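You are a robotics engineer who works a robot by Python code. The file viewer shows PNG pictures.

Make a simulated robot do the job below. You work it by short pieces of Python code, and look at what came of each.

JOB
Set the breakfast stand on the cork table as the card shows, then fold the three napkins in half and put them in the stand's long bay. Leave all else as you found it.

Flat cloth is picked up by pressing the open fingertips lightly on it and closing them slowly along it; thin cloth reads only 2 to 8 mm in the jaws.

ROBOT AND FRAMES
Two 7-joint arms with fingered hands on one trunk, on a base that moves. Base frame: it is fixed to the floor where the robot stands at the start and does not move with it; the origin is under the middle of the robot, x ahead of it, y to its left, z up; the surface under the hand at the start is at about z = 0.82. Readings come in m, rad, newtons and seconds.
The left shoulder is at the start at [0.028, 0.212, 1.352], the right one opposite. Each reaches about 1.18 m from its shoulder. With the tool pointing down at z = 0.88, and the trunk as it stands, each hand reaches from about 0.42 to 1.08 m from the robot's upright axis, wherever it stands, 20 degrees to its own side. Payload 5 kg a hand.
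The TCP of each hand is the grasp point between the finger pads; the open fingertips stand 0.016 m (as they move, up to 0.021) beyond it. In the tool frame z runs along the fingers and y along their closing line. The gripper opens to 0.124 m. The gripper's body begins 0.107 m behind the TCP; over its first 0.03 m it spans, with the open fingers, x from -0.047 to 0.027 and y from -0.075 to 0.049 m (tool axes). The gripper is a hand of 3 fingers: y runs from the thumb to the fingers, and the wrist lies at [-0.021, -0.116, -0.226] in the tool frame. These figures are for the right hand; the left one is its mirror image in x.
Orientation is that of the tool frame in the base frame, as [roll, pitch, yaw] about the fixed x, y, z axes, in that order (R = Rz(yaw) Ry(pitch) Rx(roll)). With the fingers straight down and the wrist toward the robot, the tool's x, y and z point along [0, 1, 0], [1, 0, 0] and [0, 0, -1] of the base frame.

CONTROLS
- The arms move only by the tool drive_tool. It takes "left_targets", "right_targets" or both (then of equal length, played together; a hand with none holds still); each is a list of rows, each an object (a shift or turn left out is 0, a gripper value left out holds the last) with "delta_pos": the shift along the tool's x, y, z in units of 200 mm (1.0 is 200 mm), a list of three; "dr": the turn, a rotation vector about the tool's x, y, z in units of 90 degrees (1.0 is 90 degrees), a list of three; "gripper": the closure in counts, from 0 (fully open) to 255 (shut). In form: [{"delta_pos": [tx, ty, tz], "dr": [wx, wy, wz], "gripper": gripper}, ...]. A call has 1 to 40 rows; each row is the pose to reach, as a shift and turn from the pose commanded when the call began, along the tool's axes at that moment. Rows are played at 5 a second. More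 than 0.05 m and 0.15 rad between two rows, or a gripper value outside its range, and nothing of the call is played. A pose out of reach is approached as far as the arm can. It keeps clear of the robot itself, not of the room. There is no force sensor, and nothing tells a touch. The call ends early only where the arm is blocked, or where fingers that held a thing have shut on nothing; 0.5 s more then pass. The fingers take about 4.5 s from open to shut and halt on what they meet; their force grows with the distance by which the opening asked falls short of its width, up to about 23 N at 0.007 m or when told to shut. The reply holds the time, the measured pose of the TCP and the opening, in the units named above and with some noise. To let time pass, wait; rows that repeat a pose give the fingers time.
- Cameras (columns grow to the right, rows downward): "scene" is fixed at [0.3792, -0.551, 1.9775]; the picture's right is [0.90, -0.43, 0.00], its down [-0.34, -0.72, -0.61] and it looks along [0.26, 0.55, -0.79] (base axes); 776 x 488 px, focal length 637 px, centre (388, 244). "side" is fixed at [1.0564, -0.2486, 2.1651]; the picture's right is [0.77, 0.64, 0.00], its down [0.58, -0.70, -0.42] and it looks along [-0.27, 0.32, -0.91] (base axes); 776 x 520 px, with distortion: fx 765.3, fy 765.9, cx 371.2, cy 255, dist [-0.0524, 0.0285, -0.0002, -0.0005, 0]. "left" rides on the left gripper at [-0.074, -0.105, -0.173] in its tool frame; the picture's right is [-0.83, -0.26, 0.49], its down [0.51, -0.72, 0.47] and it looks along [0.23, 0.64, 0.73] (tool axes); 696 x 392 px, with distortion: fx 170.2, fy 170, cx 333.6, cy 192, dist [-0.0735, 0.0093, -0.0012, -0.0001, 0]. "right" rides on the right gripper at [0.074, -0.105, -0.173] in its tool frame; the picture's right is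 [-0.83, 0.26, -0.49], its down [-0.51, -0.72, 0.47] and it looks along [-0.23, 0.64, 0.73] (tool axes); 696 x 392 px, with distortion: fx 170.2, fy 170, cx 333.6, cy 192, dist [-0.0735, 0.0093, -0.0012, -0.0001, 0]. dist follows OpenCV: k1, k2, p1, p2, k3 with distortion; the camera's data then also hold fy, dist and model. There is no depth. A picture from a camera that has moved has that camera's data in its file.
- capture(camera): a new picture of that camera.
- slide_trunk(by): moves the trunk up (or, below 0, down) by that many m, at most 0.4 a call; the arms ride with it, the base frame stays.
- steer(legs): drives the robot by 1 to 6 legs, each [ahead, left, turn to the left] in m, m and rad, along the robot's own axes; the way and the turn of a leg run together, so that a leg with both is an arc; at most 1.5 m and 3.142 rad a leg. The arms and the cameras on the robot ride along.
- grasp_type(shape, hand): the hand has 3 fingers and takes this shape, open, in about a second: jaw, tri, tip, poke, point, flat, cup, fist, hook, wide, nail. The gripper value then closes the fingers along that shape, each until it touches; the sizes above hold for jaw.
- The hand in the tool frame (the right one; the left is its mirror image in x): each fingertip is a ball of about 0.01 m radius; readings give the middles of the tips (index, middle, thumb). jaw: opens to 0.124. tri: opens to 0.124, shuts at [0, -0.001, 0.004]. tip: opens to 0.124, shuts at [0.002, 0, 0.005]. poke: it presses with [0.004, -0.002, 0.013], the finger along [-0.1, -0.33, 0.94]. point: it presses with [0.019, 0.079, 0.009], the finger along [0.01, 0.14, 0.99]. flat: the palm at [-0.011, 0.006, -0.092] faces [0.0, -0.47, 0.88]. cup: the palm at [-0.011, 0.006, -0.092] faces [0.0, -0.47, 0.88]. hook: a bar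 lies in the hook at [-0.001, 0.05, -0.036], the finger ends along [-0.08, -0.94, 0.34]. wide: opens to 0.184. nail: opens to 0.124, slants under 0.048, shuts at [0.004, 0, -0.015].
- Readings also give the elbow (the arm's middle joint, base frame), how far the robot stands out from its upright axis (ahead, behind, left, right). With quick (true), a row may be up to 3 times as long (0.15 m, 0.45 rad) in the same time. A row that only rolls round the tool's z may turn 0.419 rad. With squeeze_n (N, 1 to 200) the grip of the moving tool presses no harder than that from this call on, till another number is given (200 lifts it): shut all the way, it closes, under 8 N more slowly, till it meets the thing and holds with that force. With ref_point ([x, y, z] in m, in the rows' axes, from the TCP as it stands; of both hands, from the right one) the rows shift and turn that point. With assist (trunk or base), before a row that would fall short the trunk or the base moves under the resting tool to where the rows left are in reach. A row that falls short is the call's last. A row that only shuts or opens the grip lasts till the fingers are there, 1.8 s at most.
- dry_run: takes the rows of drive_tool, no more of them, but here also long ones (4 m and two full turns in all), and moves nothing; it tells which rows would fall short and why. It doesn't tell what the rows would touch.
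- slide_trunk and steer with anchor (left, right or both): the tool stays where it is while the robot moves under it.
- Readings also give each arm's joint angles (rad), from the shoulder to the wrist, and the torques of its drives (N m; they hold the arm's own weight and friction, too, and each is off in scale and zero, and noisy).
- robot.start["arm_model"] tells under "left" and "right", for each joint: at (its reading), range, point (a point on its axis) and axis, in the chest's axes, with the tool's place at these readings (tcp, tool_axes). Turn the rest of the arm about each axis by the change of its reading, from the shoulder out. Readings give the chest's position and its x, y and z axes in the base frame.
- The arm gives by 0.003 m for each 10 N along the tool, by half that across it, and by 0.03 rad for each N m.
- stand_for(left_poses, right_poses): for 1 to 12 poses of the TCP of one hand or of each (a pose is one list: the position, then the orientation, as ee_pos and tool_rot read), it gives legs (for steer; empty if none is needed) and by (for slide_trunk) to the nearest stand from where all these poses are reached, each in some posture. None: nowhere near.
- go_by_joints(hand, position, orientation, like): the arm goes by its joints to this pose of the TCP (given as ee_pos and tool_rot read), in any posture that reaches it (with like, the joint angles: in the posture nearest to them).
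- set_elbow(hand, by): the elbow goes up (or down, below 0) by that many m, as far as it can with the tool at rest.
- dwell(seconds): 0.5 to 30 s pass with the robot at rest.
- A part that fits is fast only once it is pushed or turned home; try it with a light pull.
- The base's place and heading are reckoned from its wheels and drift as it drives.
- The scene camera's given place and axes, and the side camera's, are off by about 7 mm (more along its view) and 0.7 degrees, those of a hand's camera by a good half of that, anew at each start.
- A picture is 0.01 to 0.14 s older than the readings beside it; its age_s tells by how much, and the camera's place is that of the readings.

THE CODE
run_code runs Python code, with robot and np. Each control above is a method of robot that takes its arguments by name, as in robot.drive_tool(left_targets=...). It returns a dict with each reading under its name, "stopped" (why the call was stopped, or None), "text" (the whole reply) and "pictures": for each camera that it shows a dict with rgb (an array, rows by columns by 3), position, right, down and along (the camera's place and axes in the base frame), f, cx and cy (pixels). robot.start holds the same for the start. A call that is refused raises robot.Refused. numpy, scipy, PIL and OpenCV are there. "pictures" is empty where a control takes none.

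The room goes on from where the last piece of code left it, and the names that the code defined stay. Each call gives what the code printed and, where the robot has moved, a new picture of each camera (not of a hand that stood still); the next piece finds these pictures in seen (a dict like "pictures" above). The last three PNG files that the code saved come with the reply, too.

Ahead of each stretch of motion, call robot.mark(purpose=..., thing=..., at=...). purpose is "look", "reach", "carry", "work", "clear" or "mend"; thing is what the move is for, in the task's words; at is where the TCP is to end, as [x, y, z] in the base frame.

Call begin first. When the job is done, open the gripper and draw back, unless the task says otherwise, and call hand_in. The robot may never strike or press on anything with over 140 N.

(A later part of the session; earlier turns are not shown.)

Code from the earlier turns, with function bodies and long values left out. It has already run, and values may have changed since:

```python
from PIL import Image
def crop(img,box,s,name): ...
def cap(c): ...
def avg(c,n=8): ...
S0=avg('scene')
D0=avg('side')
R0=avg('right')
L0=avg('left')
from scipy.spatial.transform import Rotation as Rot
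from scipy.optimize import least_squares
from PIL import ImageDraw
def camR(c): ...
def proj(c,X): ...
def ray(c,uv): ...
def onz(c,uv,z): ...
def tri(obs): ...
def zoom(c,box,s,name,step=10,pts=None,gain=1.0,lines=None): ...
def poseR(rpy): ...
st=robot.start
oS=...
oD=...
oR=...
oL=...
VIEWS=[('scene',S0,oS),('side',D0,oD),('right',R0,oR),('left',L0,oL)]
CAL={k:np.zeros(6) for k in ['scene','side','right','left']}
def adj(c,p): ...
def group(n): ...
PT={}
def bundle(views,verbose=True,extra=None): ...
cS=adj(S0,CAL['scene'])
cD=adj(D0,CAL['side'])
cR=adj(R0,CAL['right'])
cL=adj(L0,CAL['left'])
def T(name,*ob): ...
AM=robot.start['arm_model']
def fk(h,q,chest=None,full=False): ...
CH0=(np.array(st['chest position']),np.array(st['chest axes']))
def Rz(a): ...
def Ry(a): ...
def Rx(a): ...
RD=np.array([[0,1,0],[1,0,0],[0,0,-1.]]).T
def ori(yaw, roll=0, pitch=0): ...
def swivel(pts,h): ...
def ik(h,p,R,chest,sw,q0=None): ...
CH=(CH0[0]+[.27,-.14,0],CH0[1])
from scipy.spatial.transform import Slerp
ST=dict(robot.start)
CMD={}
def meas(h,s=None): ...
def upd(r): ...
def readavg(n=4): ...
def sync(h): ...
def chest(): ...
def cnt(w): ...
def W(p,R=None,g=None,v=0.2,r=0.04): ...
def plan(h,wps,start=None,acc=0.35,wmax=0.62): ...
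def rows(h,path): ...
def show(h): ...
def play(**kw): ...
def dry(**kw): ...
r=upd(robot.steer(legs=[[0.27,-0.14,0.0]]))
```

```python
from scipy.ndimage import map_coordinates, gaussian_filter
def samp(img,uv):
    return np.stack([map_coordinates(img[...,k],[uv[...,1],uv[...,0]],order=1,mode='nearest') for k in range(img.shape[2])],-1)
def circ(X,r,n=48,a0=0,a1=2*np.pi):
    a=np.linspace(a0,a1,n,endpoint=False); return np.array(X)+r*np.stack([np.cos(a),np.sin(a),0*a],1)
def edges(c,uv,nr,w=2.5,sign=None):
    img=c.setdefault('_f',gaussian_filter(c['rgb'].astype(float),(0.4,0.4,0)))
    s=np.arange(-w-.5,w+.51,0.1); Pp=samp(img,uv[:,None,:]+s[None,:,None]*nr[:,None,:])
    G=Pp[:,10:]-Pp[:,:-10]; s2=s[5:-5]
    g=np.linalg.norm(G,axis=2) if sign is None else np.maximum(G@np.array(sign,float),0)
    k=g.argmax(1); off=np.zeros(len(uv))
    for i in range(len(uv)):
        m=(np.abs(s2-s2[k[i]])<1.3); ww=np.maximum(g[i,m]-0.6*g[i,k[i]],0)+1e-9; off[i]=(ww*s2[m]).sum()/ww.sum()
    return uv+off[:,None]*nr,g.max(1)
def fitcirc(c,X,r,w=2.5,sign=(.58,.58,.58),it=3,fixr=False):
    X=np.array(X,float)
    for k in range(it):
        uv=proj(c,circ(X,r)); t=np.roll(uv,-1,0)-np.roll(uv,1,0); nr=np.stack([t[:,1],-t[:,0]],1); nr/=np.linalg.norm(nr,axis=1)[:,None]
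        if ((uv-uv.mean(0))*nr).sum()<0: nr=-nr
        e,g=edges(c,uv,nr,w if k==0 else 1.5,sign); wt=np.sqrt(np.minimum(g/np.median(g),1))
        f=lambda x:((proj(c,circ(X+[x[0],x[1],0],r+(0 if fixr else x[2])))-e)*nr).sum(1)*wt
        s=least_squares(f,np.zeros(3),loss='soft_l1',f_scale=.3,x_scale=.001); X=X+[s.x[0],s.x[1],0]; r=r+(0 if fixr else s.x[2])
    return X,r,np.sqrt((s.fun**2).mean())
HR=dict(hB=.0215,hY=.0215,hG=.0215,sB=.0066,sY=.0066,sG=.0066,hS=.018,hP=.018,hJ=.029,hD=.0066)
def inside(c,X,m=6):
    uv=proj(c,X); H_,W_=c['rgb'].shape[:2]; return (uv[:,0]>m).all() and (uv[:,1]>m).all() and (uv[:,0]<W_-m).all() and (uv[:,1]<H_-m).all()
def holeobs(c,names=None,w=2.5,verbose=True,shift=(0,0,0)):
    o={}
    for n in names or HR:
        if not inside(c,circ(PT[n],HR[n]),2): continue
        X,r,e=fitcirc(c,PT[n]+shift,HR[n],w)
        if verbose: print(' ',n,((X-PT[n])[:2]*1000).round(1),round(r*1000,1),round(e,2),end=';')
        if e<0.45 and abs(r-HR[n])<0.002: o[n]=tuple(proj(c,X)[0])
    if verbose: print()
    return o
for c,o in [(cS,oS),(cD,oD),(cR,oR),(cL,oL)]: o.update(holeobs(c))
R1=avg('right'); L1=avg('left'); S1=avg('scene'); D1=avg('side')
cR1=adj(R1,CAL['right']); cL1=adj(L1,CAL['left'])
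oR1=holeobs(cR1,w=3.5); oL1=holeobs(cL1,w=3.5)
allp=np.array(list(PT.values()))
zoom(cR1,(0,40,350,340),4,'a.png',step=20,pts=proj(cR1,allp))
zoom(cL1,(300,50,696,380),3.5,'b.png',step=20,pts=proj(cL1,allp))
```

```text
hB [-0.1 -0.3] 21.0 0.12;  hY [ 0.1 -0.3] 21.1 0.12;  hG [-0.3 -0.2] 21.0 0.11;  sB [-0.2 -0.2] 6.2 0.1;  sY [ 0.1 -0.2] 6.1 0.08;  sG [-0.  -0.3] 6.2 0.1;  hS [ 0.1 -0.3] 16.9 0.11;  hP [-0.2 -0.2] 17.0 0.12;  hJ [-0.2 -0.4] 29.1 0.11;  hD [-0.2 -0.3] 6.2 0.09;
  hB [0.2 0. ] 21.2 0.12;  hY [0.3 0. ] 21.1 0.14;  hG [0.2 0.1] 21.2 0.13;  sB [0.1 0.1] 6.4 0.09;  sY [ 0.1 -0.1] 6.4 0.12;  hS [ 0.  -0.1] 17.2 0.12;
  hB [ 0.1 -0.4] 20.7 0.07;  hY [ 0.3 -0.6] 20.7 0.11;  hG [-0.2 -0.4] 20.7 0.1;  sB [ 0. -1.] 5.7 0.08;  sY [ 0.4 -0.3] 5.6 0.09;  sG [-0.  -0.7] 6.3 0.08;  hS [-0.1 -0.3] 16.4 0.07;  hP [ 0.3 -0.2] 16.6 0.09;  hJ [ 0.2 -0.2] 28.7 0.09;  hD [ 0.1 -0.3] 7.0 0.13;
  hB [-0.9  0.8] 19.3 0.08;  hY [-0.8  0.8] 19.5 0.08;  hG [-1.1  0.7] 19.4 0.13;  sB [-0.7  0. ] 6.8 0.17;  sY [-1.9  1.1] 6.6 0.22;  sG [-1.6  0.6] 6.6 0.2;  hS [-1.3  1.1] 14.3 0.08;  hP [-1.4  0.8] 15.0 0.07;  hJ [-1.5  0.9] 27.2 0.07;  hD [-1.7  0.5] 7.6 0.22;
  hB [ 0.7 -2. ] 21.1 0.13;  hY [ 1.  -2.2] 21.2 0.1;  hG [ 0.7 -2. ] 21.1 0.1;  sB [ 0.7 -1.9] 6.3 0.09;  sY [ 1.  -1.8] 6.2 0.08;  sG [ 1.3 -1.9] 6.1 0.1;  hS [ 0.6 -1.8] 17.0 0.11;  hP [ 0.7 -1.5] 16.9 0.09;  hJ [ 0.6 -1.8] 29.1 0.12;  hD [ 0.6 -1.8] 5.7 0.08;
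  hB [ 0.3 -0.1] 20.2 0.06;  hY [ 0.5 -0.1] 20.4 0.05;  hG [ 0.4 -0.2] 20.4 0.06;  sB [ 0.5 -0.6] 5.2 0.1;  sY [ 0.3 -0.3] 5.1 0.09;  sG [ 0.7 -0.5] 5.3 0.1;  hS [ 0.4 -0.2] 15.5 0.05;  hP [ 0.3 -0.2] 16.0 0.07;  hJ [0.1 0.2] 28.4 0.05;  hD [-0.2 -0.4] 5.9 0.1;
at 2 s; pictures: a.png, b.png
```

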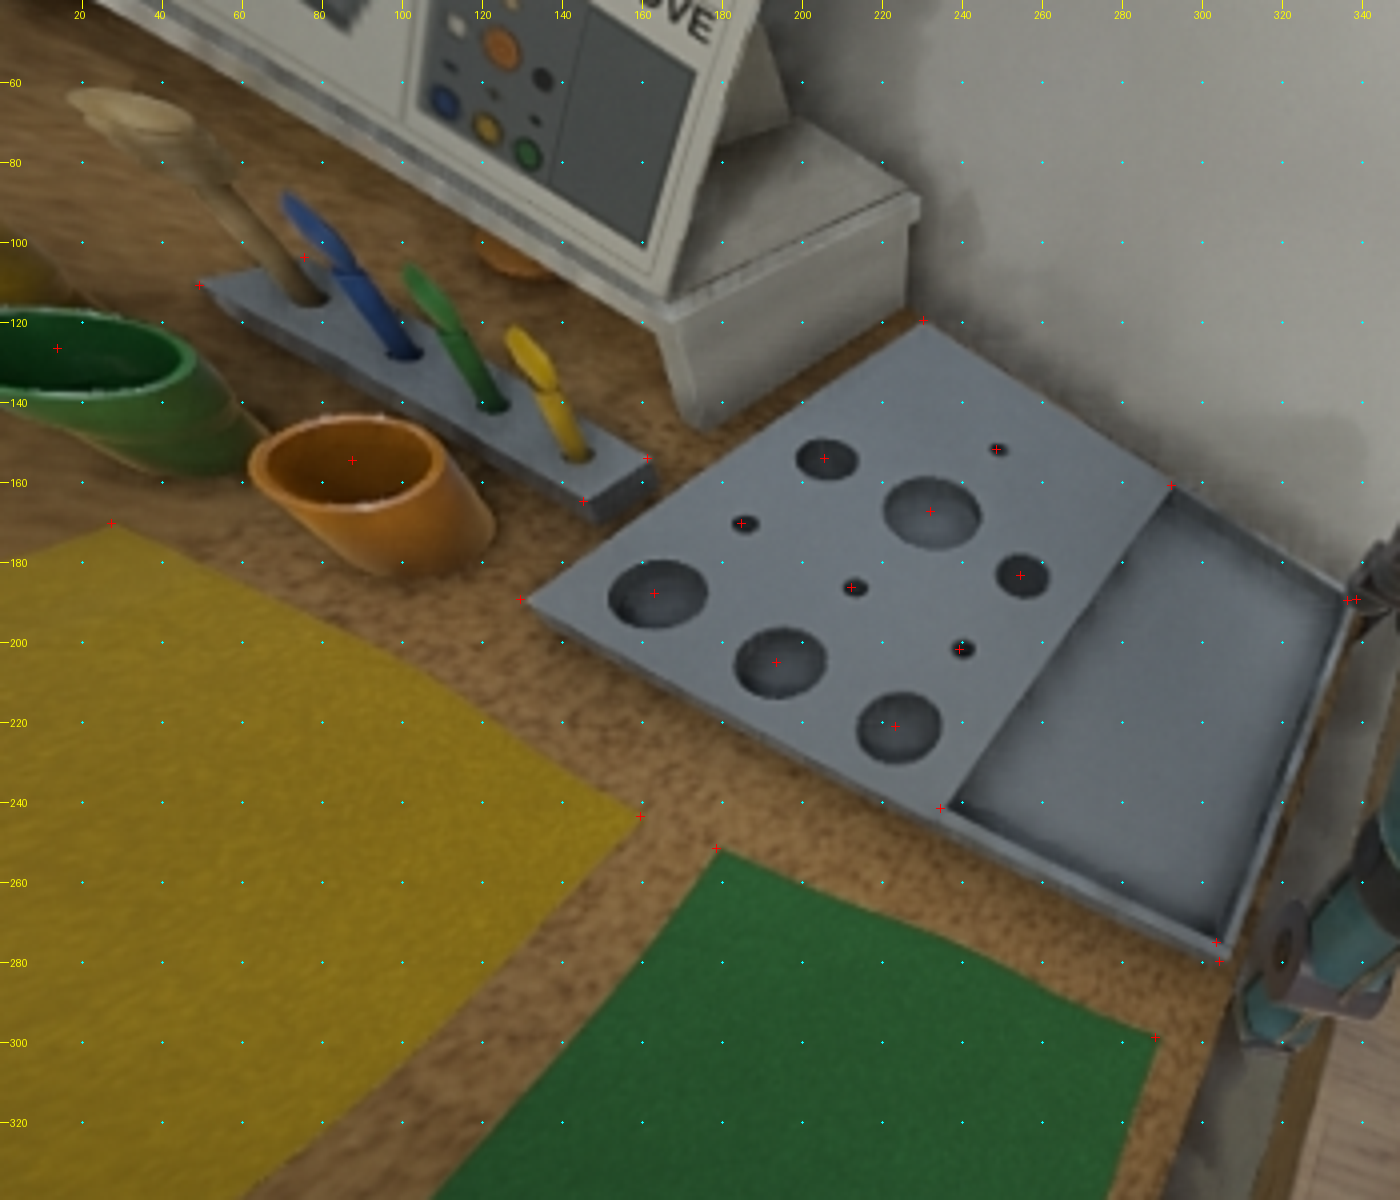

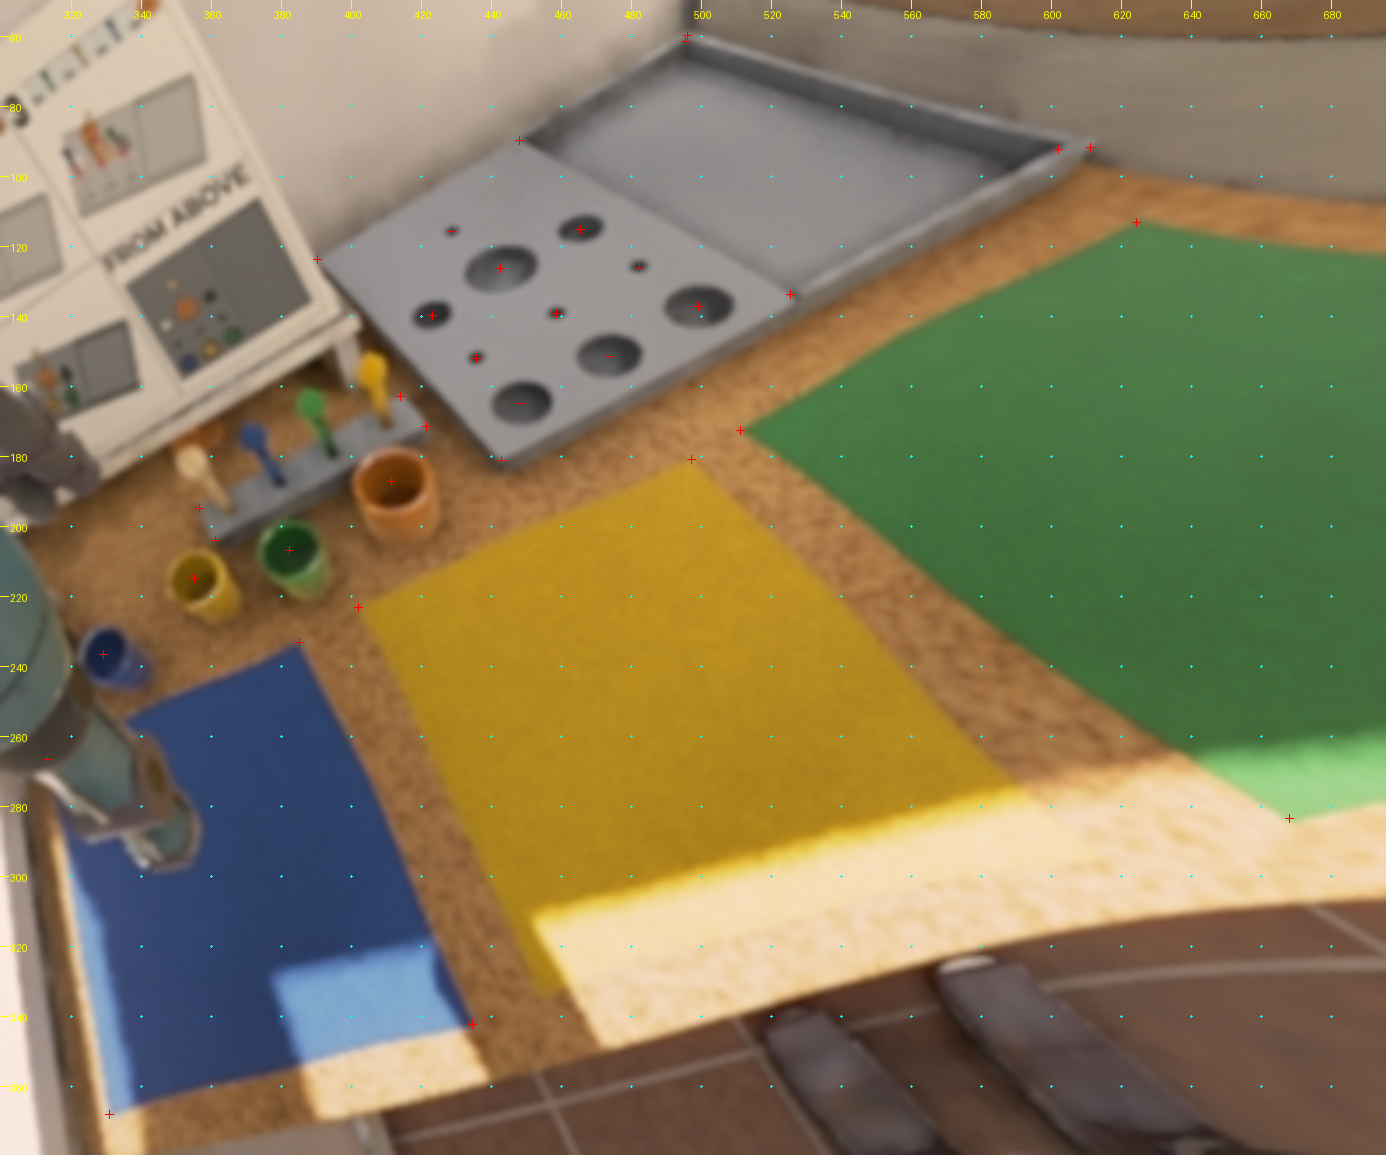

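```python
oR1.update(nY_fl=(28.3,169.8),nY_fr=(160.6,243.7),nG_fl=(179.3,251.4),nG_fr=(289.6,298.5),cFL=(130.6,189.3),bFL=(235.6,241.6),bBL=(292.6,160.9),cFR=(306.6,279.3),rNL=(49.3,110),rNR=(146.6,165),rFR=(162.8,154.3))
oL1.update(nB_fr=(385.3,233),nB_nr=(435,342),nB_nl=(331.3,368),nY_fl=(402,222.8),nY_fr=(497.6,180.8),nG_fl=(511,172.5),nG_fr=(624,112.6),nG_nl=(668.5,284.5))
VIEWS+=[('right',R1,oR1),('left',L1,oL1)]
z=bundle(VIEWS)
def refresh():
    global cS,cD,cR,cL,cR1,cL1
    cS=adj(S0,CAL['scene']); cD=adj(D0,CAL['side']); cR=adj(R0,CAL['right']); cL=adj(L0,CAL['left']); cR1=adj(R1,CAL['right']); cL1=adj(L1,CAL['left'])
refresh()
def sil(c,X,Ro,prof,step=0.003):
    # silhouette points (body frame) and normals of a body of revolution
    cam=Ro.T@(c['position']-X); prof=np.array(prof,float); Pp=[];N=[]
    d=np.diff(prof,axis=0); Ls=np.linalg.norm(d,axis=1); nrm=np.stack([-d[:,1],d[:,0]],1)/Ls[:,None] # (nz,nr)
    az=np.arctan2(cam[1],cam[0]); rho=np.hypot(cam[0],cam[1])
    for i in range(len(d)):
        nz,nr=nrm[i]
        if abs(nr)<1e-6: continue
        m=max(1,int(Ls[i]/step))
        for t in (np.arange(m)+.5)/m:
            zz,rr=prof[i]+t*d[i]; cs=(rr-nz*(cam[2]-zz)/nr)/rho
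            if abs(cs)<1:
                for sg in(1,-1):
                    a=az+sg*np.arccos(cs); Pp.append([rr*np.cos(a),rr*np.sin(a),zz]); N.append([nr*np.cos(a),nr*np.sin(a),nz])
    for i in range(1,len(d)):
        zz,rr=prof[i]
        if np.cross(np.r_[d[i-1],0],np.r_[d[i],0])[2]>0: continue
        for a in np.linspace(0,2*np.pi,max(12,int(2*np.pi*rr/step)),endpoint=False)+0.3*i:
            p=np.array([rr*np.cos(a),rr*np.sin(a),zz]); v=cam-p
            n1,n2=[np.array([k[1]*np.cos(a),k[1]*np.sin(a),k[0]]) for k in nrm[i-1:i+1]]
            s1,s2=n1@v,n2@v
            if s1*s2<0:
                n=n1*abs(s2)+n2*abs(s1); Pp.append(p); N.append(n/np.linalg.norm(n))
    return np.array(Pp),np.array(N)
def fitrev(cams,X,prof,pp=(),tilt=0.0,zsig=0.0003,w=2.5,it=4,Ro=None,keep=None,sign=None,name=None,gmin=6):
    X=np.array(X,float); Ro=np.eye(3) if Ro is None else Ro; pp=np.array(pp,float); X0=X.copy(); Ro0=Ro
    pf=prof if callable(prof) else (lambda p:prof)
    for k in range(it):
        D=[]
        for j,c in enumerate(cams):
            Pb,Nb=sil(c,X,Ro,pf(pp)); Pw=Pb@Ro.T+X; uv=proj(c,Pw)
            m=(uv[:,0]>3)&(uv[:,1]>3)&(uv[:,0]<c['rgb'].shape[1]-4)&(uv[:,1]<c['rgb'].shape[0]-4)
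            if keep is not None: m&=keep(j,Pb,uv)
            if m.sum()==0: continue
            Pb,Nb,Pw,uv=Pb[m],Nb[m],Pw[m],uv[m]; Nw=Nb@Ro.T
            tg=np.cross(Nw,Pw-c['position']); tg/=np.linalg.norm(tg,axis=1)[:,None]
            t2=proj(c,Pw+1e-4*tg)-uv; nr=np.stack([t2[:,1],-t2[:,0]],1); nr/=np.linalg.norm(nr,axis=1)[:,None]
            nr*=np.sign(((proj(c,Pw+1e-4*Nw)-uv)*nr).sum(1))[:,None]
            e,g=edges(c,uv,nr,w if k==0 else max(1.3,w/(k+1)),sign); wt=np.clip((g-gmin*.5)/gmin/1.5,0,1)
            # shape derivative: move of the profile along its normal
            pr=np.array(pf(pp),float); zr=np.stack([Pb[:,2],np.hypot(Pb[:,0],Pb[:,1])],1)
            A=pr[:-1]; B=np.diff(pr,axis=0); tt=np.clip(((zr[:,None]-A)*B).sum(2)/(B*B).sum(1),0,1); ii=np.linalg.norm(A+tt[...,None]*B-zr[:,None],axis=2).argmin(1); tt=tt[np.arange(len(ii)),ii]
            D.append((c,Pb,e,nr,wt,ii,tt,j))
        def f(x,split=False):
            R2=Rot.from_rotvec([x[3],x[4],0]).as_matrix()@Ro; pr=np.array(pf(pp+x[5:]),float); r=[]
            for c,Pb,e,nr,wt,ii,tt,j in D:
                zr=pr[ii]+tt[:,None]*(pr[ii+1]-pr[ii]); a=np.arctan2(Pb[:,1],Pb[:,0]); Q=np.stack([zr[:,1]*np.cos(a),zr[:,1]*np.sin(a),zr[:,0]],1)
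                r.append(((proj(c,Q@R2.T+X+x[:3])-e)*nr).sum(1)*wt)
            if split: return r
            rv=Rot.from_matrix(R2@Ro0.T).as_rotvec()[:2]
            return np.concatenate(r+[[(X[2]+x[2]-X0[2])/zsig*.5],rv/max(tilt,1e-5)*.5,x[5:]/.02,x[:2]/.05])
        s=least_squares(f,np.zeros(5+len(pp)),loss='cauchy',f_scale=.5,x_scale=.001)
        res=f(s.x,True); X=X+s.x[:3]; Ro=Rot.from_rotvec([s.x[3],s.x[4],0]).as_matrix()@Ro; pp=pp+s.x[5:]
    print('fit',X,'axis',Ro[:,2],'shape',pp,'med res',[(len(r),np.median(np.abs(r)).round(2)) for r in res])
    if name:
        ims=[]
        for c,Pb,e,nr,wt,ii,tt,j in D:
            uv=proj(c,sil(c,X,Ro,pf(pp),0.002)[0]@Ro.T+X); cx,cy=(uv.min(0)+uv.max(0))/2; hw=int(max(np.ptp(uv,axis=0))*.75+6); sc=440/(2*hw)
            b=(int(cx)-hw,int(cy)-hw,int(cx)+hw,int(cy)+hw); im=Image.fromarray((255*(c['rgb']/255.)**.8).astype(np.uint8)).crop(b).resize((440,440),Image.BICUBIC); d=ImageDraw.Draw(im)
            for u,v in uv: x,y=(u+.5-b[0])*sc,(v+.5-b[1])*sc; d.ellipse([x-1,y-1,x+1,y+1],fill=(255,0,255))
            for (u,v),ww in zip(e,wt):
                if ww>.3: x,y=(u+.5-b[0])*sc,(v+.5-b[1])*sc; d.point([x,y],fill=(0,255,255))
            ims.append(np.array(im))
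        if name=='ret': return X,Ro,pp,np.hstack(ims)
        Image.fromarray(np.hstack(ims)).save(name)
    return X,Ro,pp
def pShk(p):
    r,h=p; return [(0,0),(0,r)]+[(h-r+r*np.sin(a),r*np.cos(a)) for a in np.linspace(0,np.pi/2,7)]
pJar=lambda p:[(0,0),(0,p[0]),(p[1],p[0]),(p[1],0)]
pCup=lambda p:[(0,0),(0,p[0]),(.018,p[0]),(.034,p[1]-.001),(p[2],p[1]),(p[2],0)]
ZT=0.8180
ims=[]
for X in ([.946,.439,ZT],[.997,.452,ZT]):
    ims.append(fitrev([cS,cD,cR],X,pShk,(.016,.070),name='ret')[3])
ims.append(fitrev([cS,cD,cR1],[*PT['jar'][:2],ZT],pJar,(.028,.057),name='ret')[3])
Image.fromarray(np.vstack(ims)).save('a.png')
ims=[fitrev([cS,cD,cR],[*PT[n][:2],ZT],pCup,(.019,.023,.057),name='ret')[3] for n in('cupB','cupY','cupG')]
Image.fromarray(np.vstack(ims)).save('b.png')
```

```text
z [0.8435 0.8185 0.8416]
scene [-0.0003  0.0039  0.0001 -0.0104 -0.0096 -0.006 ]
side [ 0.0016 -0.0039 -0.0074  0.0044  0.0055  0.0004]
right [-0.0068 -0.0012  0.0005 -0.0033  0.0063  0.0094]
left [ 0.0038 -0.0028 -0.0008 -0.0014 -0.0013 -0.0035]
scene rms 0.17 [-0.  0.  0. -0. -0. -0.] []
side rms 0.19 [ 0. -0. -0.  0.  0.  0.] []
right rms 0.2 [ 0.0002 -0.0002  0.0004 -0.0007  0.0001  0.001 ] []
left rms 0.21 [ 0.0004  0.0001 -0.0002  0.0001 -0.0004 -0.0009] []
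right rms 0.19 [-0.0007  0.0001 -0.0003  0.0003  0.0005 -0.0002] []
left rms 0.13 [-0.0001 -0.0004  0.0001 -0.0002  0.0002  0.0005] []
fit [0.9489 0.4392 0.8179] axis [-0.  0.  1.] shape [0.0146 0.0702] med res [(71, np.float64(0.44)), (69, np.float64(0.68)), (68, np.float64(0.33))]
fit [0.9991 0.4522 0.8179] axis [-0. -0.  1.] shape [0.016  0.0666] med res [(69, np.float64(0.15)), (68, np.float64(0.11)), (67, np.float64(0.19))]
fit [0.9031 0.1181 0.818 ] axis [-0. -0.  1.] shape [0.0281 0.0559] med res [(93, np.float64(0.23)), (94, np.float64(0.32)), (95, np.float64(0.18))]
fit [0.892  0.3811 0.8164] axis [-0.  0.  1.] shape [0.0177 0.0215 0.0563] med res [(77, np.float64(0.25)), (79, np.float64(0.57)), (78, np.float64(0.24))]
fit [0.9141 0.2862 0.8182] axis [-0. -0.  1.] shape [0.0205 0.021  0.0545] med res [(75, np.float64(0.36)), (77, np.float64(0.2)), (76, np.float64(0.26))]
fit [0.8944 0.208  0.8159] axis [0. 0. 1.] shape [0.0169 0.0212 0.0575] med res [(76, np.float64(0.32)), (83, np.float64(0.66)), (77, np.float64(0.2))]
at 2 s; pictures: a.png, b.png
```

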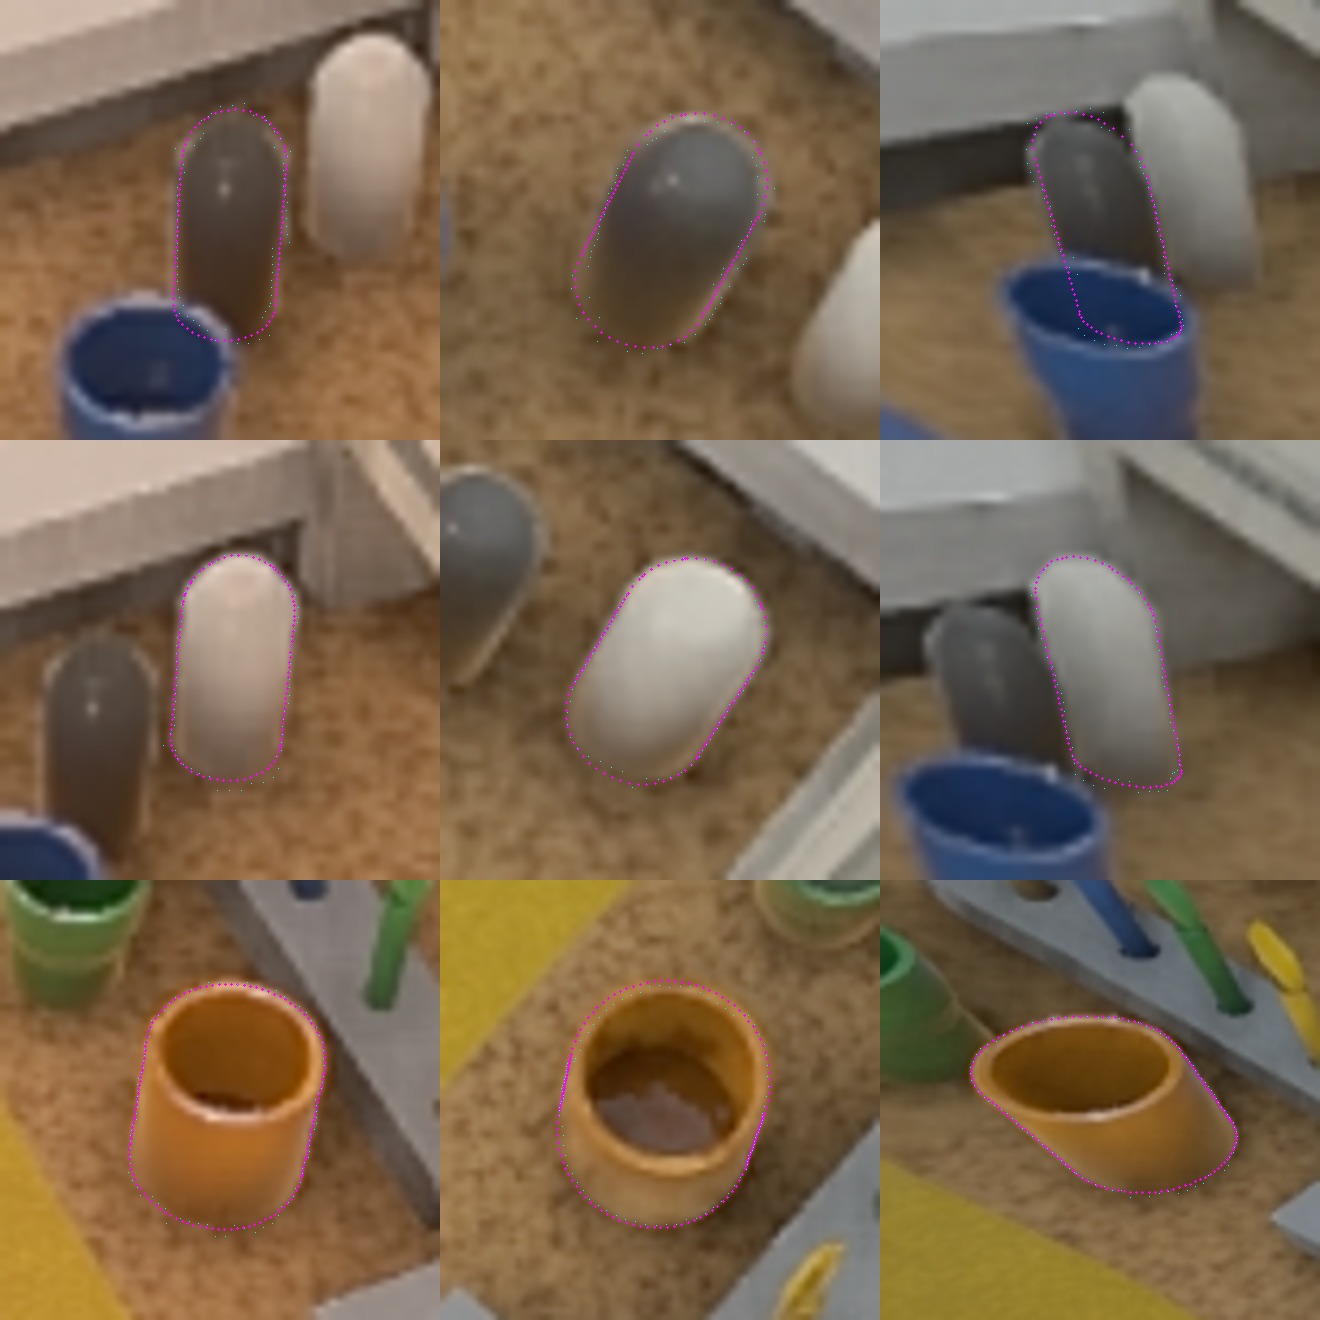

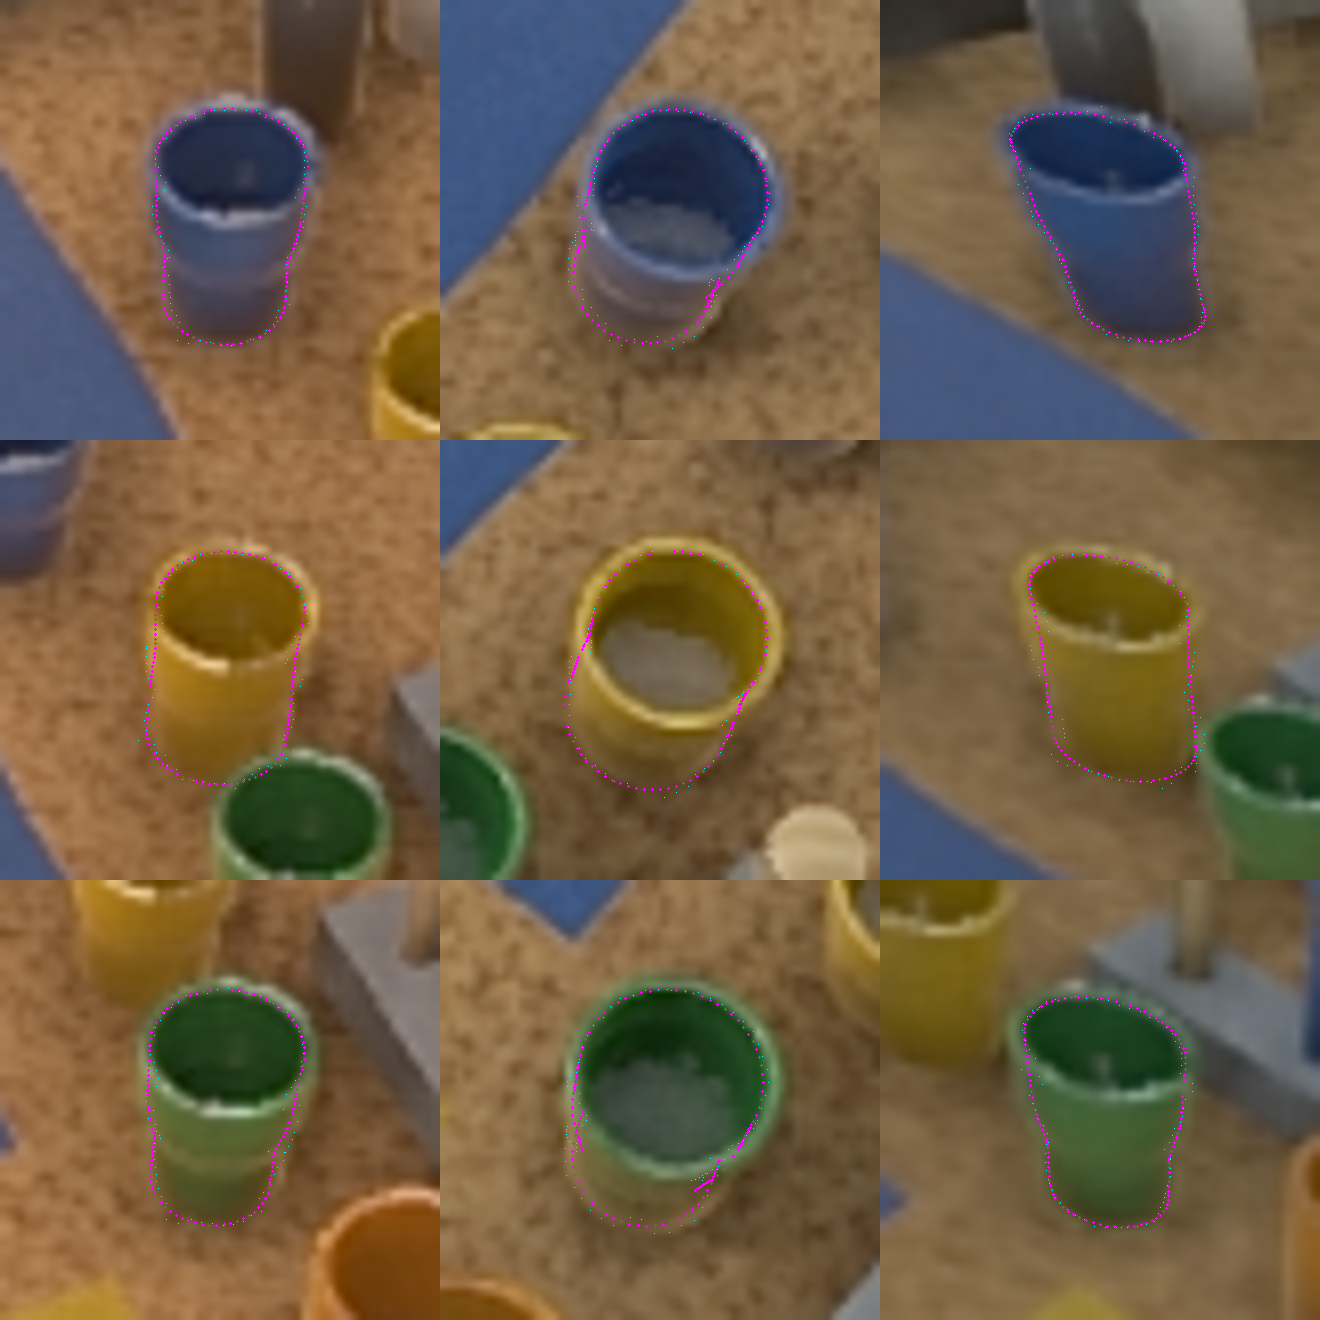

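```python
T('box top',(cR,(472,127)),(cR1,(472,146.5)))
T('box bottom',(cL1,(566,11)),(cR,(428,158)))
cD1=adj(D1,CAL['side']); cS1=adj(S1,CAL['scene'])
def sdbox(Q,lo,hi):
    d=np.maximum(np.array(lo)-Q,Q-np.array(hi)); return np.linalg.norm(np.maximum(d,0),axis=-1)+np.minimum(d.max(-1),0)
def sdcyl(Q,xy,r,z0,z1):
    d=np.stack([np.linalg.norm(Q[...,:2]-xy,axis=-1)-r,np.maximum(z0-Q[...,2],Q[...,2]-z1)],-1); return np.linalg.norm(np.maximum(d,0),axis=-1)+np.minimum(d.max(-1),0)
RT=Rz(-1.8); OT=np.array([1.036,0.077,0])   # shelf frame: x back, y left
def loc(Q): return (Q-OT)@RT
def sdcard(Q):
    q=loc(Q)-[0,0,.926]; u=np.array([.508,0,.861]); n=np.array([.861,0,-.508])
    return sdbox(np.stack([q@u,q[...,1],q@n],-1),[0,-.002,0],[.3,.422,.012])
OBJ=dict(pep=[.9485,.439,.016,.885],salt=[.999,.452,.016,.885],jar=[.903,.118,.028,.874],cupB=[.892,.381,.024,.875],cupY=[.914,.286,.024,.875],cupG=[.894,.208,.024,.875],
 dip=[.975,.240,.012,.936],spB=[.972,.189,.011,.939],spG=[.970,.139,.011,.939],spY=[.968,.089,.011,.939])
def obst(Q):
    o=dict(table=sdbox(Q,[.555,-.39,.79],[1.23,.52,.818]),sill=sdbox(Q,[-1,.503,0],[1.3,.7,.876]),post=sdbox(Q,[.40,.553,0],[.482,.64,3]),post2=sdbox(Q,[1.17,.52,0],[1.3,.7,3]),
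      wall=1.225-Q[...,0],counter=sdbox(Q,[.595,-2,0],[1.3,-.398,.905]),shelf=sdbox(loc(Q),[-.008,-.008,.894],[.2,.43,.92]),legR=sdbox(loc(Q),[0,-.005,.8],[.2,.013,.9]),legL=sdbox(loc(Q),[0,.407,.8],[.2,.425,.9]),
      card=sdcard(Q),stand=sdbox(loc(Q),[-.145,-.20-.06,.8],[.165,-.038,.8436]),rack=sdbox(loc(Q),[-.086,-.016,.8],[-.045,.185,.8416]),box=sdbox(Q,[1.08,-.75,.9],[1.23,-.49,1.22]))
    for k,(x,y,r,z1) in OBJ.items(): o[k]=sdcyl(Q,np.array([x,y]),r,.81,z1)
    return o
def seg(a,b,r0,r1=None,n=5):
    t=np.linspace(0,1,n)[:,None]; r1=r0 if r1 is None else r1
    return np.hstack([np.array(a)+t*(np.array(b)-np.array(a)),r0+t*(r1-r0)])
def handsph(h,w):
    y=w/2+.01; S=[]
    for x0,x1 in((.017,.009),(-.02,-.016)):
        pip=(.6*x1+.4*x0,.028+.5*y,-.038); S+=[seg((x0,.022,-.08),pip,.013),seg(pip,(x1,y,.005),.013,.01)]
    S+=[seg((0,-.045,-.115),(0,-.03-.5*y,-.06),.02,.018),seg((0,-.03-.5*y,-.06),(0,-y,.004),.014,.011)]
    for x in(.008,-.014): S+=[seg((x,.012,-.088),(x-.005,-.05,-.14),.023,.028)]
    S+=[seg((-.021,-.07,-.165),(-.021,-.09,-.19),.04),seg((.074,-.105,-.173),(.03,-.1,-.19),.02,.01)]
    S=np.vstack(S)
    if h=='left': S[:,0]*=-1
    return S
def armsph(pts,ax):
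    e,wr=pts[3],pts[5]
    return np.vstack([seg(pts[2],e,.08,.065),seg(e-ax[3]*.03,e+ax[3]*.03,.06,n=3),seg(e,pts[4],.06),seg(pts[4]+.25*(wr-pts[4]),pts[4]+.5*(wr-pts[4]),.09,n=3),seg(wr-ax[5]*.025,wr+ax[5]*.025,.052,n=3)])
def clear(h,path,w,sw=None,skip=(),every=2,lim=0.03):
    q=np.array(ST[h+'_joint angles']); sw=swivel(fk(h,q,chest(),True)[2],h) if sw is None else sw
    best={}; H_=handsph(h,w); emax=0; Qs=[]
    for i in list(range(0,len(path),every))+[len(path)-1]:
        p,R=path[i][:2]; q,pts,e=ik(h,p,R,chest(),sw,q); emax=max(emax,e); ax=fk(h,q,chest(),True)[3]; Qs.append(q)
        for part,S in(('hand',np.c_[H_[:,:3]@R.T+p,H_[:,3]]),('arm',armsph(pts,ax))):
            for k,d in obst(S[:,:3]).items():
                d=d-S[:,3]
                if k not in skip and d.min()<best.get((part,k),(9,))[0]: best[(part,k)]=(round(d.min(),3),i)
    print(h,'rows',len(path),'sw',round(sw),'ik err',round(emax,4),'q end',q.round(2),[(k,float(v[0]),v[1]) for k,v in sorted(best.items(),key=lambda kv:kv[1][0]) if v[0]<lim])
sync('left'); sync('right')
pL=plan('left',[W([.935,.432,.99],ori(-58),cnt(.056),r=.08),W([.9485,.439,.915],None,cnt(.056),v=.12)])
pR=plan('right',[W([1.02,-.31,.96],ori(50),cnt(.07))])
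for sw in(30,60): clear('left',pL,.056,sw,lim=.06)
clear('left',[(np.array([.9485,.439,.864]),ori(-58))],.056,45)
clear('right',pR,.08,lim=.08)
dry(left=pL); dry(right=pR)
def drawhand(c,h,p,R,w,box,s,name):
    S=handsph(h,w); Q=S[:,:3]@R.T+p; L=[]
    for q,r in zip(Q,S[:,3]):
        uv=proj(c,q)[0]; rr=r*c['f']/np.linalg.norm(q-c['position']); a=np.linspace(0,6.3,20); L.append(uv+rr*np.stack([np.cos(a),np.sin(a)],1))
    zoom(c,box,s,name,step=0,lines=L)
drawhand(cS1,'left',*meas('left'),.124,(290,10,470,170),6,'a.png')
drawhand(cD1,'left',*meas('left'),.124,(330,30,540,270),5,'b.png')
```

```text
box top [ 1.186  -0.5262  1.1967] 0.3
box bottom [ 1.134  -0.4881  0.9376] 18.4
left rows 15 sw 30 ik err 0.0 q end [ 0.74  0.69  0.14  1.2   1.16 -1.67 -1.24] [(('hand', 'pep'), 0.023, 14), (('hand', 'salt'), 0.025, 14), (('hand', 'sill'), 0.036, 14), (('hand', 'shelf'), 0.043, 14), (('hand', 'card'), 0.05, 14), (('hand', 'cupB'), 0.05, 14)]
left rows 15 sw 60 ik err 0.0 q end [ 0.78  0.97 -0.34  1.2   1.58 -1.37 -1.18] [(('arm', 'post'), -0.01, 8), (('hand', 'pep'), 0.023, 14), (('hand', 'salt'), 0.025, 14), (('hand', 'sill'), 0.036, 14), (('hand', 'shelf'), 0.043, 14), (('hand', 'card'), 0.05, 14), (('hand', 'cupB'), 0.05, 14)]
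left rows 1 sw 45 ik err 0.0 q end [ 0.72  0.8  -0.09  1.13  1.35 -1.48 -1.27] [(('hand', 'pep'), 0.011, 0), (('hand', 'salt'), 0.014, 0), (('hand', 'sill'), 0.018, 0)]
right rows 10 sw 54 ik err 0.0 q end [ 0.99  0.66 -0.69  1.61  1.13 -1.22 -0.3 ] [(('hand', 'counter'), 0.06, 9), (('arm', 'box'), 0.067, 9)]
every row is in reach
left fingertips at the last pose, as now bent (base frame): [[0.981, 0.373, 0.91], [1.002, 0.386, 0.909], [0.912, 0.499, 0.912]]
every row is in reach
right fingertips at the last pose, as now bent (base frame): [[1.061, -0.251, 0.954], [1.08, -0.266, 0.953], [0.976, -0.366, 0.956]]
at 2 s; pictures: scene, side, a.png, b.png
```

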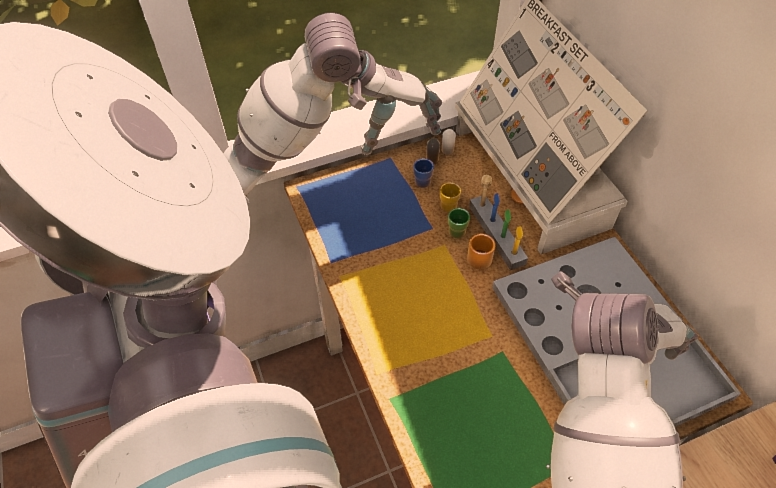

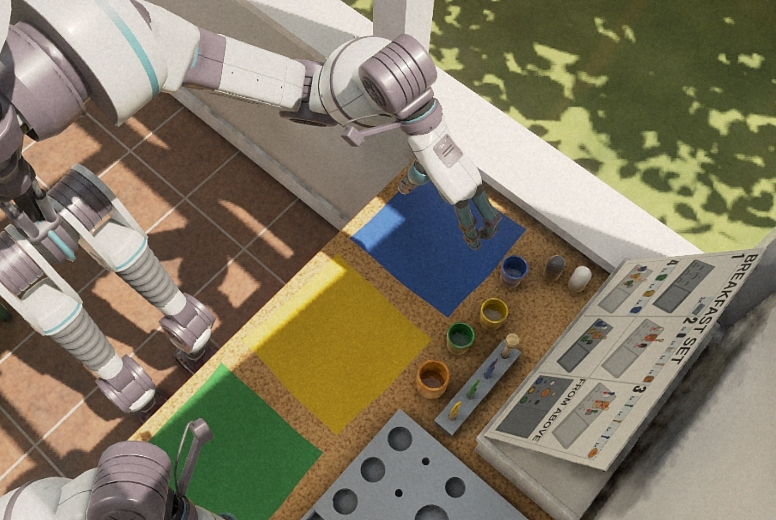

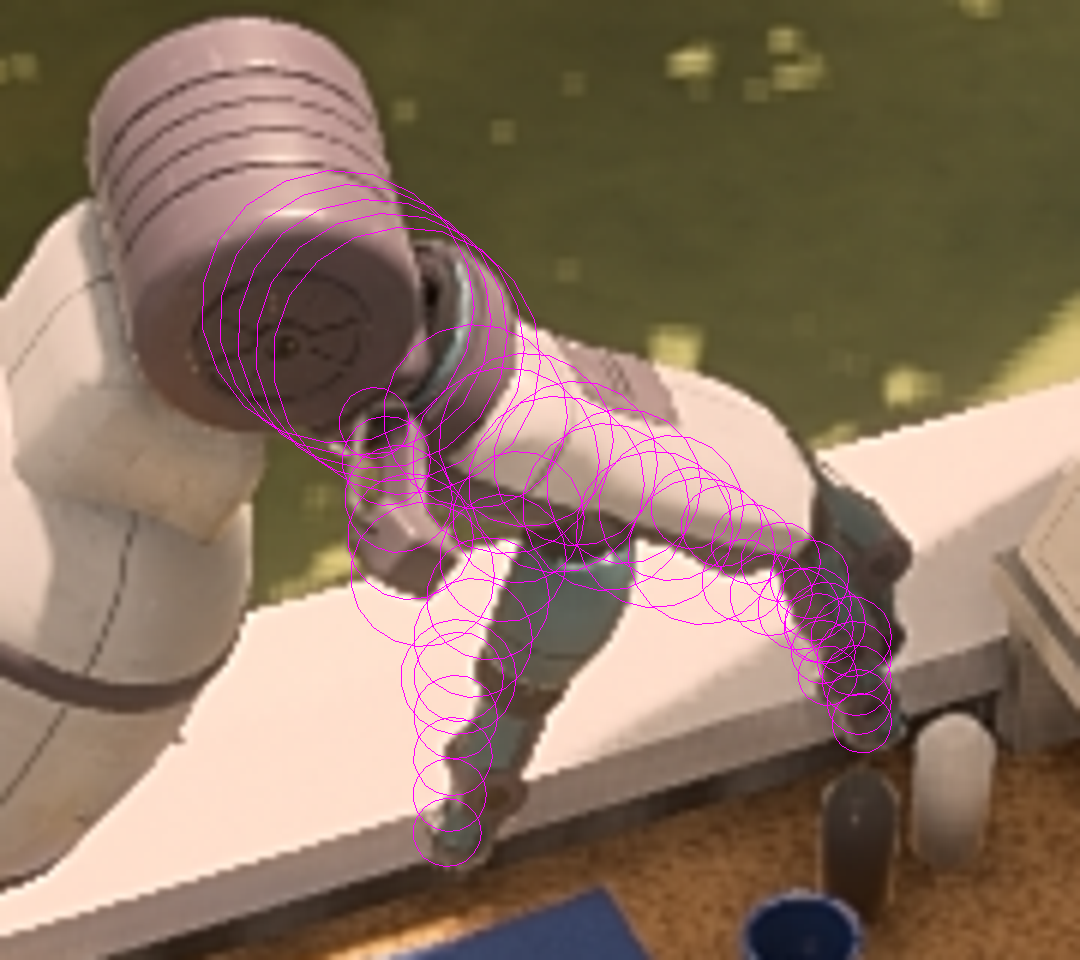

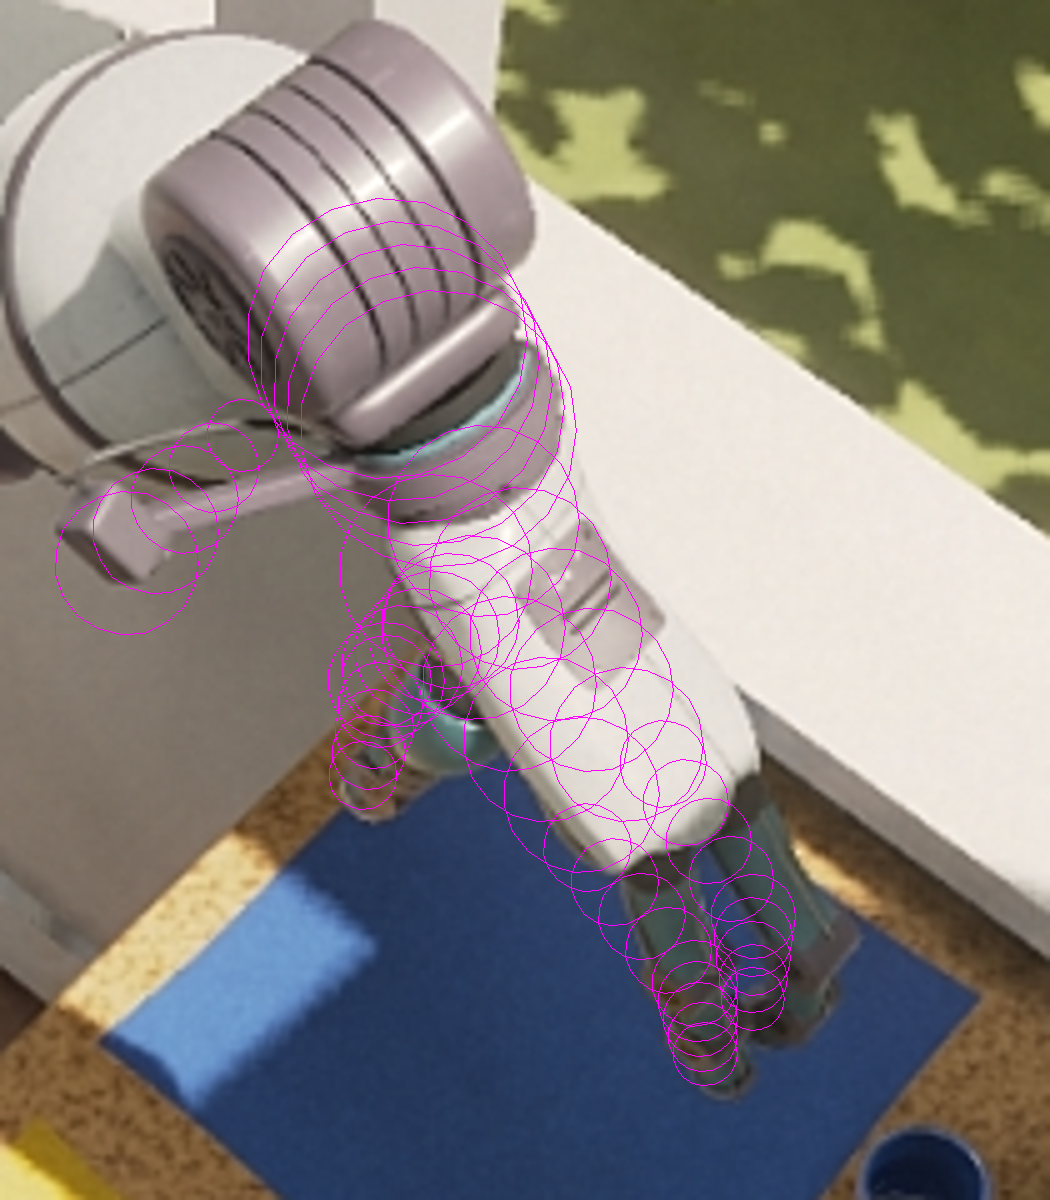

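```python
p,R=meas('left')
for n,a,b in [('idx MCP',(422.8,102.8),(460.5,204.5)),('mid PIP',(437.8,102),(492.5,219.5)),('thumb tip',(365.3,148.7),(404.5,187.5)),('idx tip',(433.7,129.5),(473.9,244.5)),('thumb base',(385.3,100.3),(421,164))]:
    X=T(n,(cS1,a),(cD1,b)); print('   tool',R.T@(X-p))
def handsph(h,w):
    y=w/2+.01; S=[]
    pip=(.013,.027+.5*y,-.035); S+=[seg((.018,.025,-.075),pip,.012),seg(pip,(.009,y,.005),.012,.01)]
    pip=(-.017,.043+.47*y,-.04); S+=[seg((-.02,.033,-.085),pip,.013),seg(pip,(-.016,y,.005),.013,.01)]
    S+=[seg((.004,-.025,-.10),(0,-.016-.55*y,-.05),.02,.017),seg((0,-.016-.55*y,-.05),(0,-y,.004),.014,.011)]
    for x in(.010,-.018): S+=[seg((x,.022,-.092),(x-.005,-.04,-.14),.02,.027)]
    S+=[seg((-.021,-.07,-.165),(-.021,-.09,-.19),.038),seg((.074,-.105,-.176),(.03,-.1,-.19),.017,.01)]
    S=np.vstack(S)
    if h=='left': S[:,0]*=-1
    return S
pL=plan('left',[W([.925,.36,.99],ori(-35),cnt(.056),r=.08),W([.9485,.439,.95],ori(-56),cnt(.056),r=.03),W([.9485,.439,.915],None,cnt(.056),v=.12)])
for sw in(30,45,60,75): clear('left',pL,.056,sw,lim=.08,skip=('pep','salt','sill','shelf','card','cupB','cupY','dip'))
clear('left',pL,.056)
```

```text
idx MCP [0.8148 0.2575 1.1906] 0.7
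   tool [-0.0114  0.0428 -0.0778]
mid PIP [0.8598 0.2834 1.1581] 1.5
   tool [ 0.0144  0.0878 -0.0452]
thumb tip [0.704  0.2711 1.1038] 0.5
   tool [ 0.0015 -0.0679  0.0093]
idx tip [0.8498 0.2628 1.1017] 1.4
   tool [-0.0065  0.0779  0.0111]
thumb base [0.7387 0.2573 1.2239] 0.8
   tool [-0.0116 -0.0333 -0.1109]
left rows 13 sw 30 ik err 0.0 q end [ 0.73  0.69  0.15  1.21  1.15 -1.66 -1.21] []
left rows 13 sw 45 ik err 0.0 q end [ 0.72  0.83 -0.07  1.21  1.36 -1.51 -1.16] [(('arm', 'post'), 0.039, 6)]
left rows 13 sw 60 ik err 0.0 q end [ 0.77  0.97 -0.32  1.21  1.57 -1.36 -1.15] [(('arm', 'post'), -0.005, 6)]
left rows 13 sw 75 ik err 0.0 q end [ 0.9   1.1  -0.66  1.21  1.79 -1.2  -1.16] [(('arm', 'post'), -0.034, 6)]
left rows 13 sw 30 ik err 0.0 q end [ 0.73  0.69  0.14  1.21  1.16 -1.65 -1.21] [(('hand', 'pep'), 0.023, 12), (('hand', 'salt'), 0.024, 12)]
at 2 s; pictures: none, as the robot has not moved
```

```python
pL=plan('left',[W([.93,.35,.985],ori(-35),cnt(.056))])
robot.mark(purpose='reach',thing='pepper shaker',at=[.9485,.439,.864])
r=play(left=pL,right=pR)
for h in('left','right'): print(h,swivel(fk(h,ST[h+'_joint angles'],chest(),True)[2],h))
print(ST['chest position'],ST['chest axes'],ST['left_fingertips'],ST['robot x, y, heading'])
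```

```text
left pos [0.9323 0.3486 0.9843] err mm [ 2.3 -1.4 -0.7] rot err [0.003 0.007 0.002] w 0.0553 elbow [0.442, 0.408, 1.0412] q [0.564, 0.771, 0.08, 1.66, 1.127, -1.48, -0.541] t 4.7
right pos [ 1.0222 -0.3114  0.9586] err mm [ 2.2 -1.4 -1.4] rot err [ 0.001  0.003 -0.001] w 0.0694 elbow [0.5907, -0.6349, 1.0972] q [1.016, 0.686, -0.74, 1.613, 1.157, -1.194, -0.279] t 4.7
left 40.20327698654767
right 56.332151699820315
[0.2795, -0.1402, 1.3565] [[0.9729, 0.002, -0.2312], [-0.0021, 1.0, 0.0], [0.2312, 0.0004, 0.9729]] [[-0.0081, 0.036, 0.0048], [0.0157, 0.0379, 0.0053], [-0.0001, -0.0377, 0.0022]] [0.2705, -0.1418, 0.006]
at 5 s; pictures: scene, right, left, side
```

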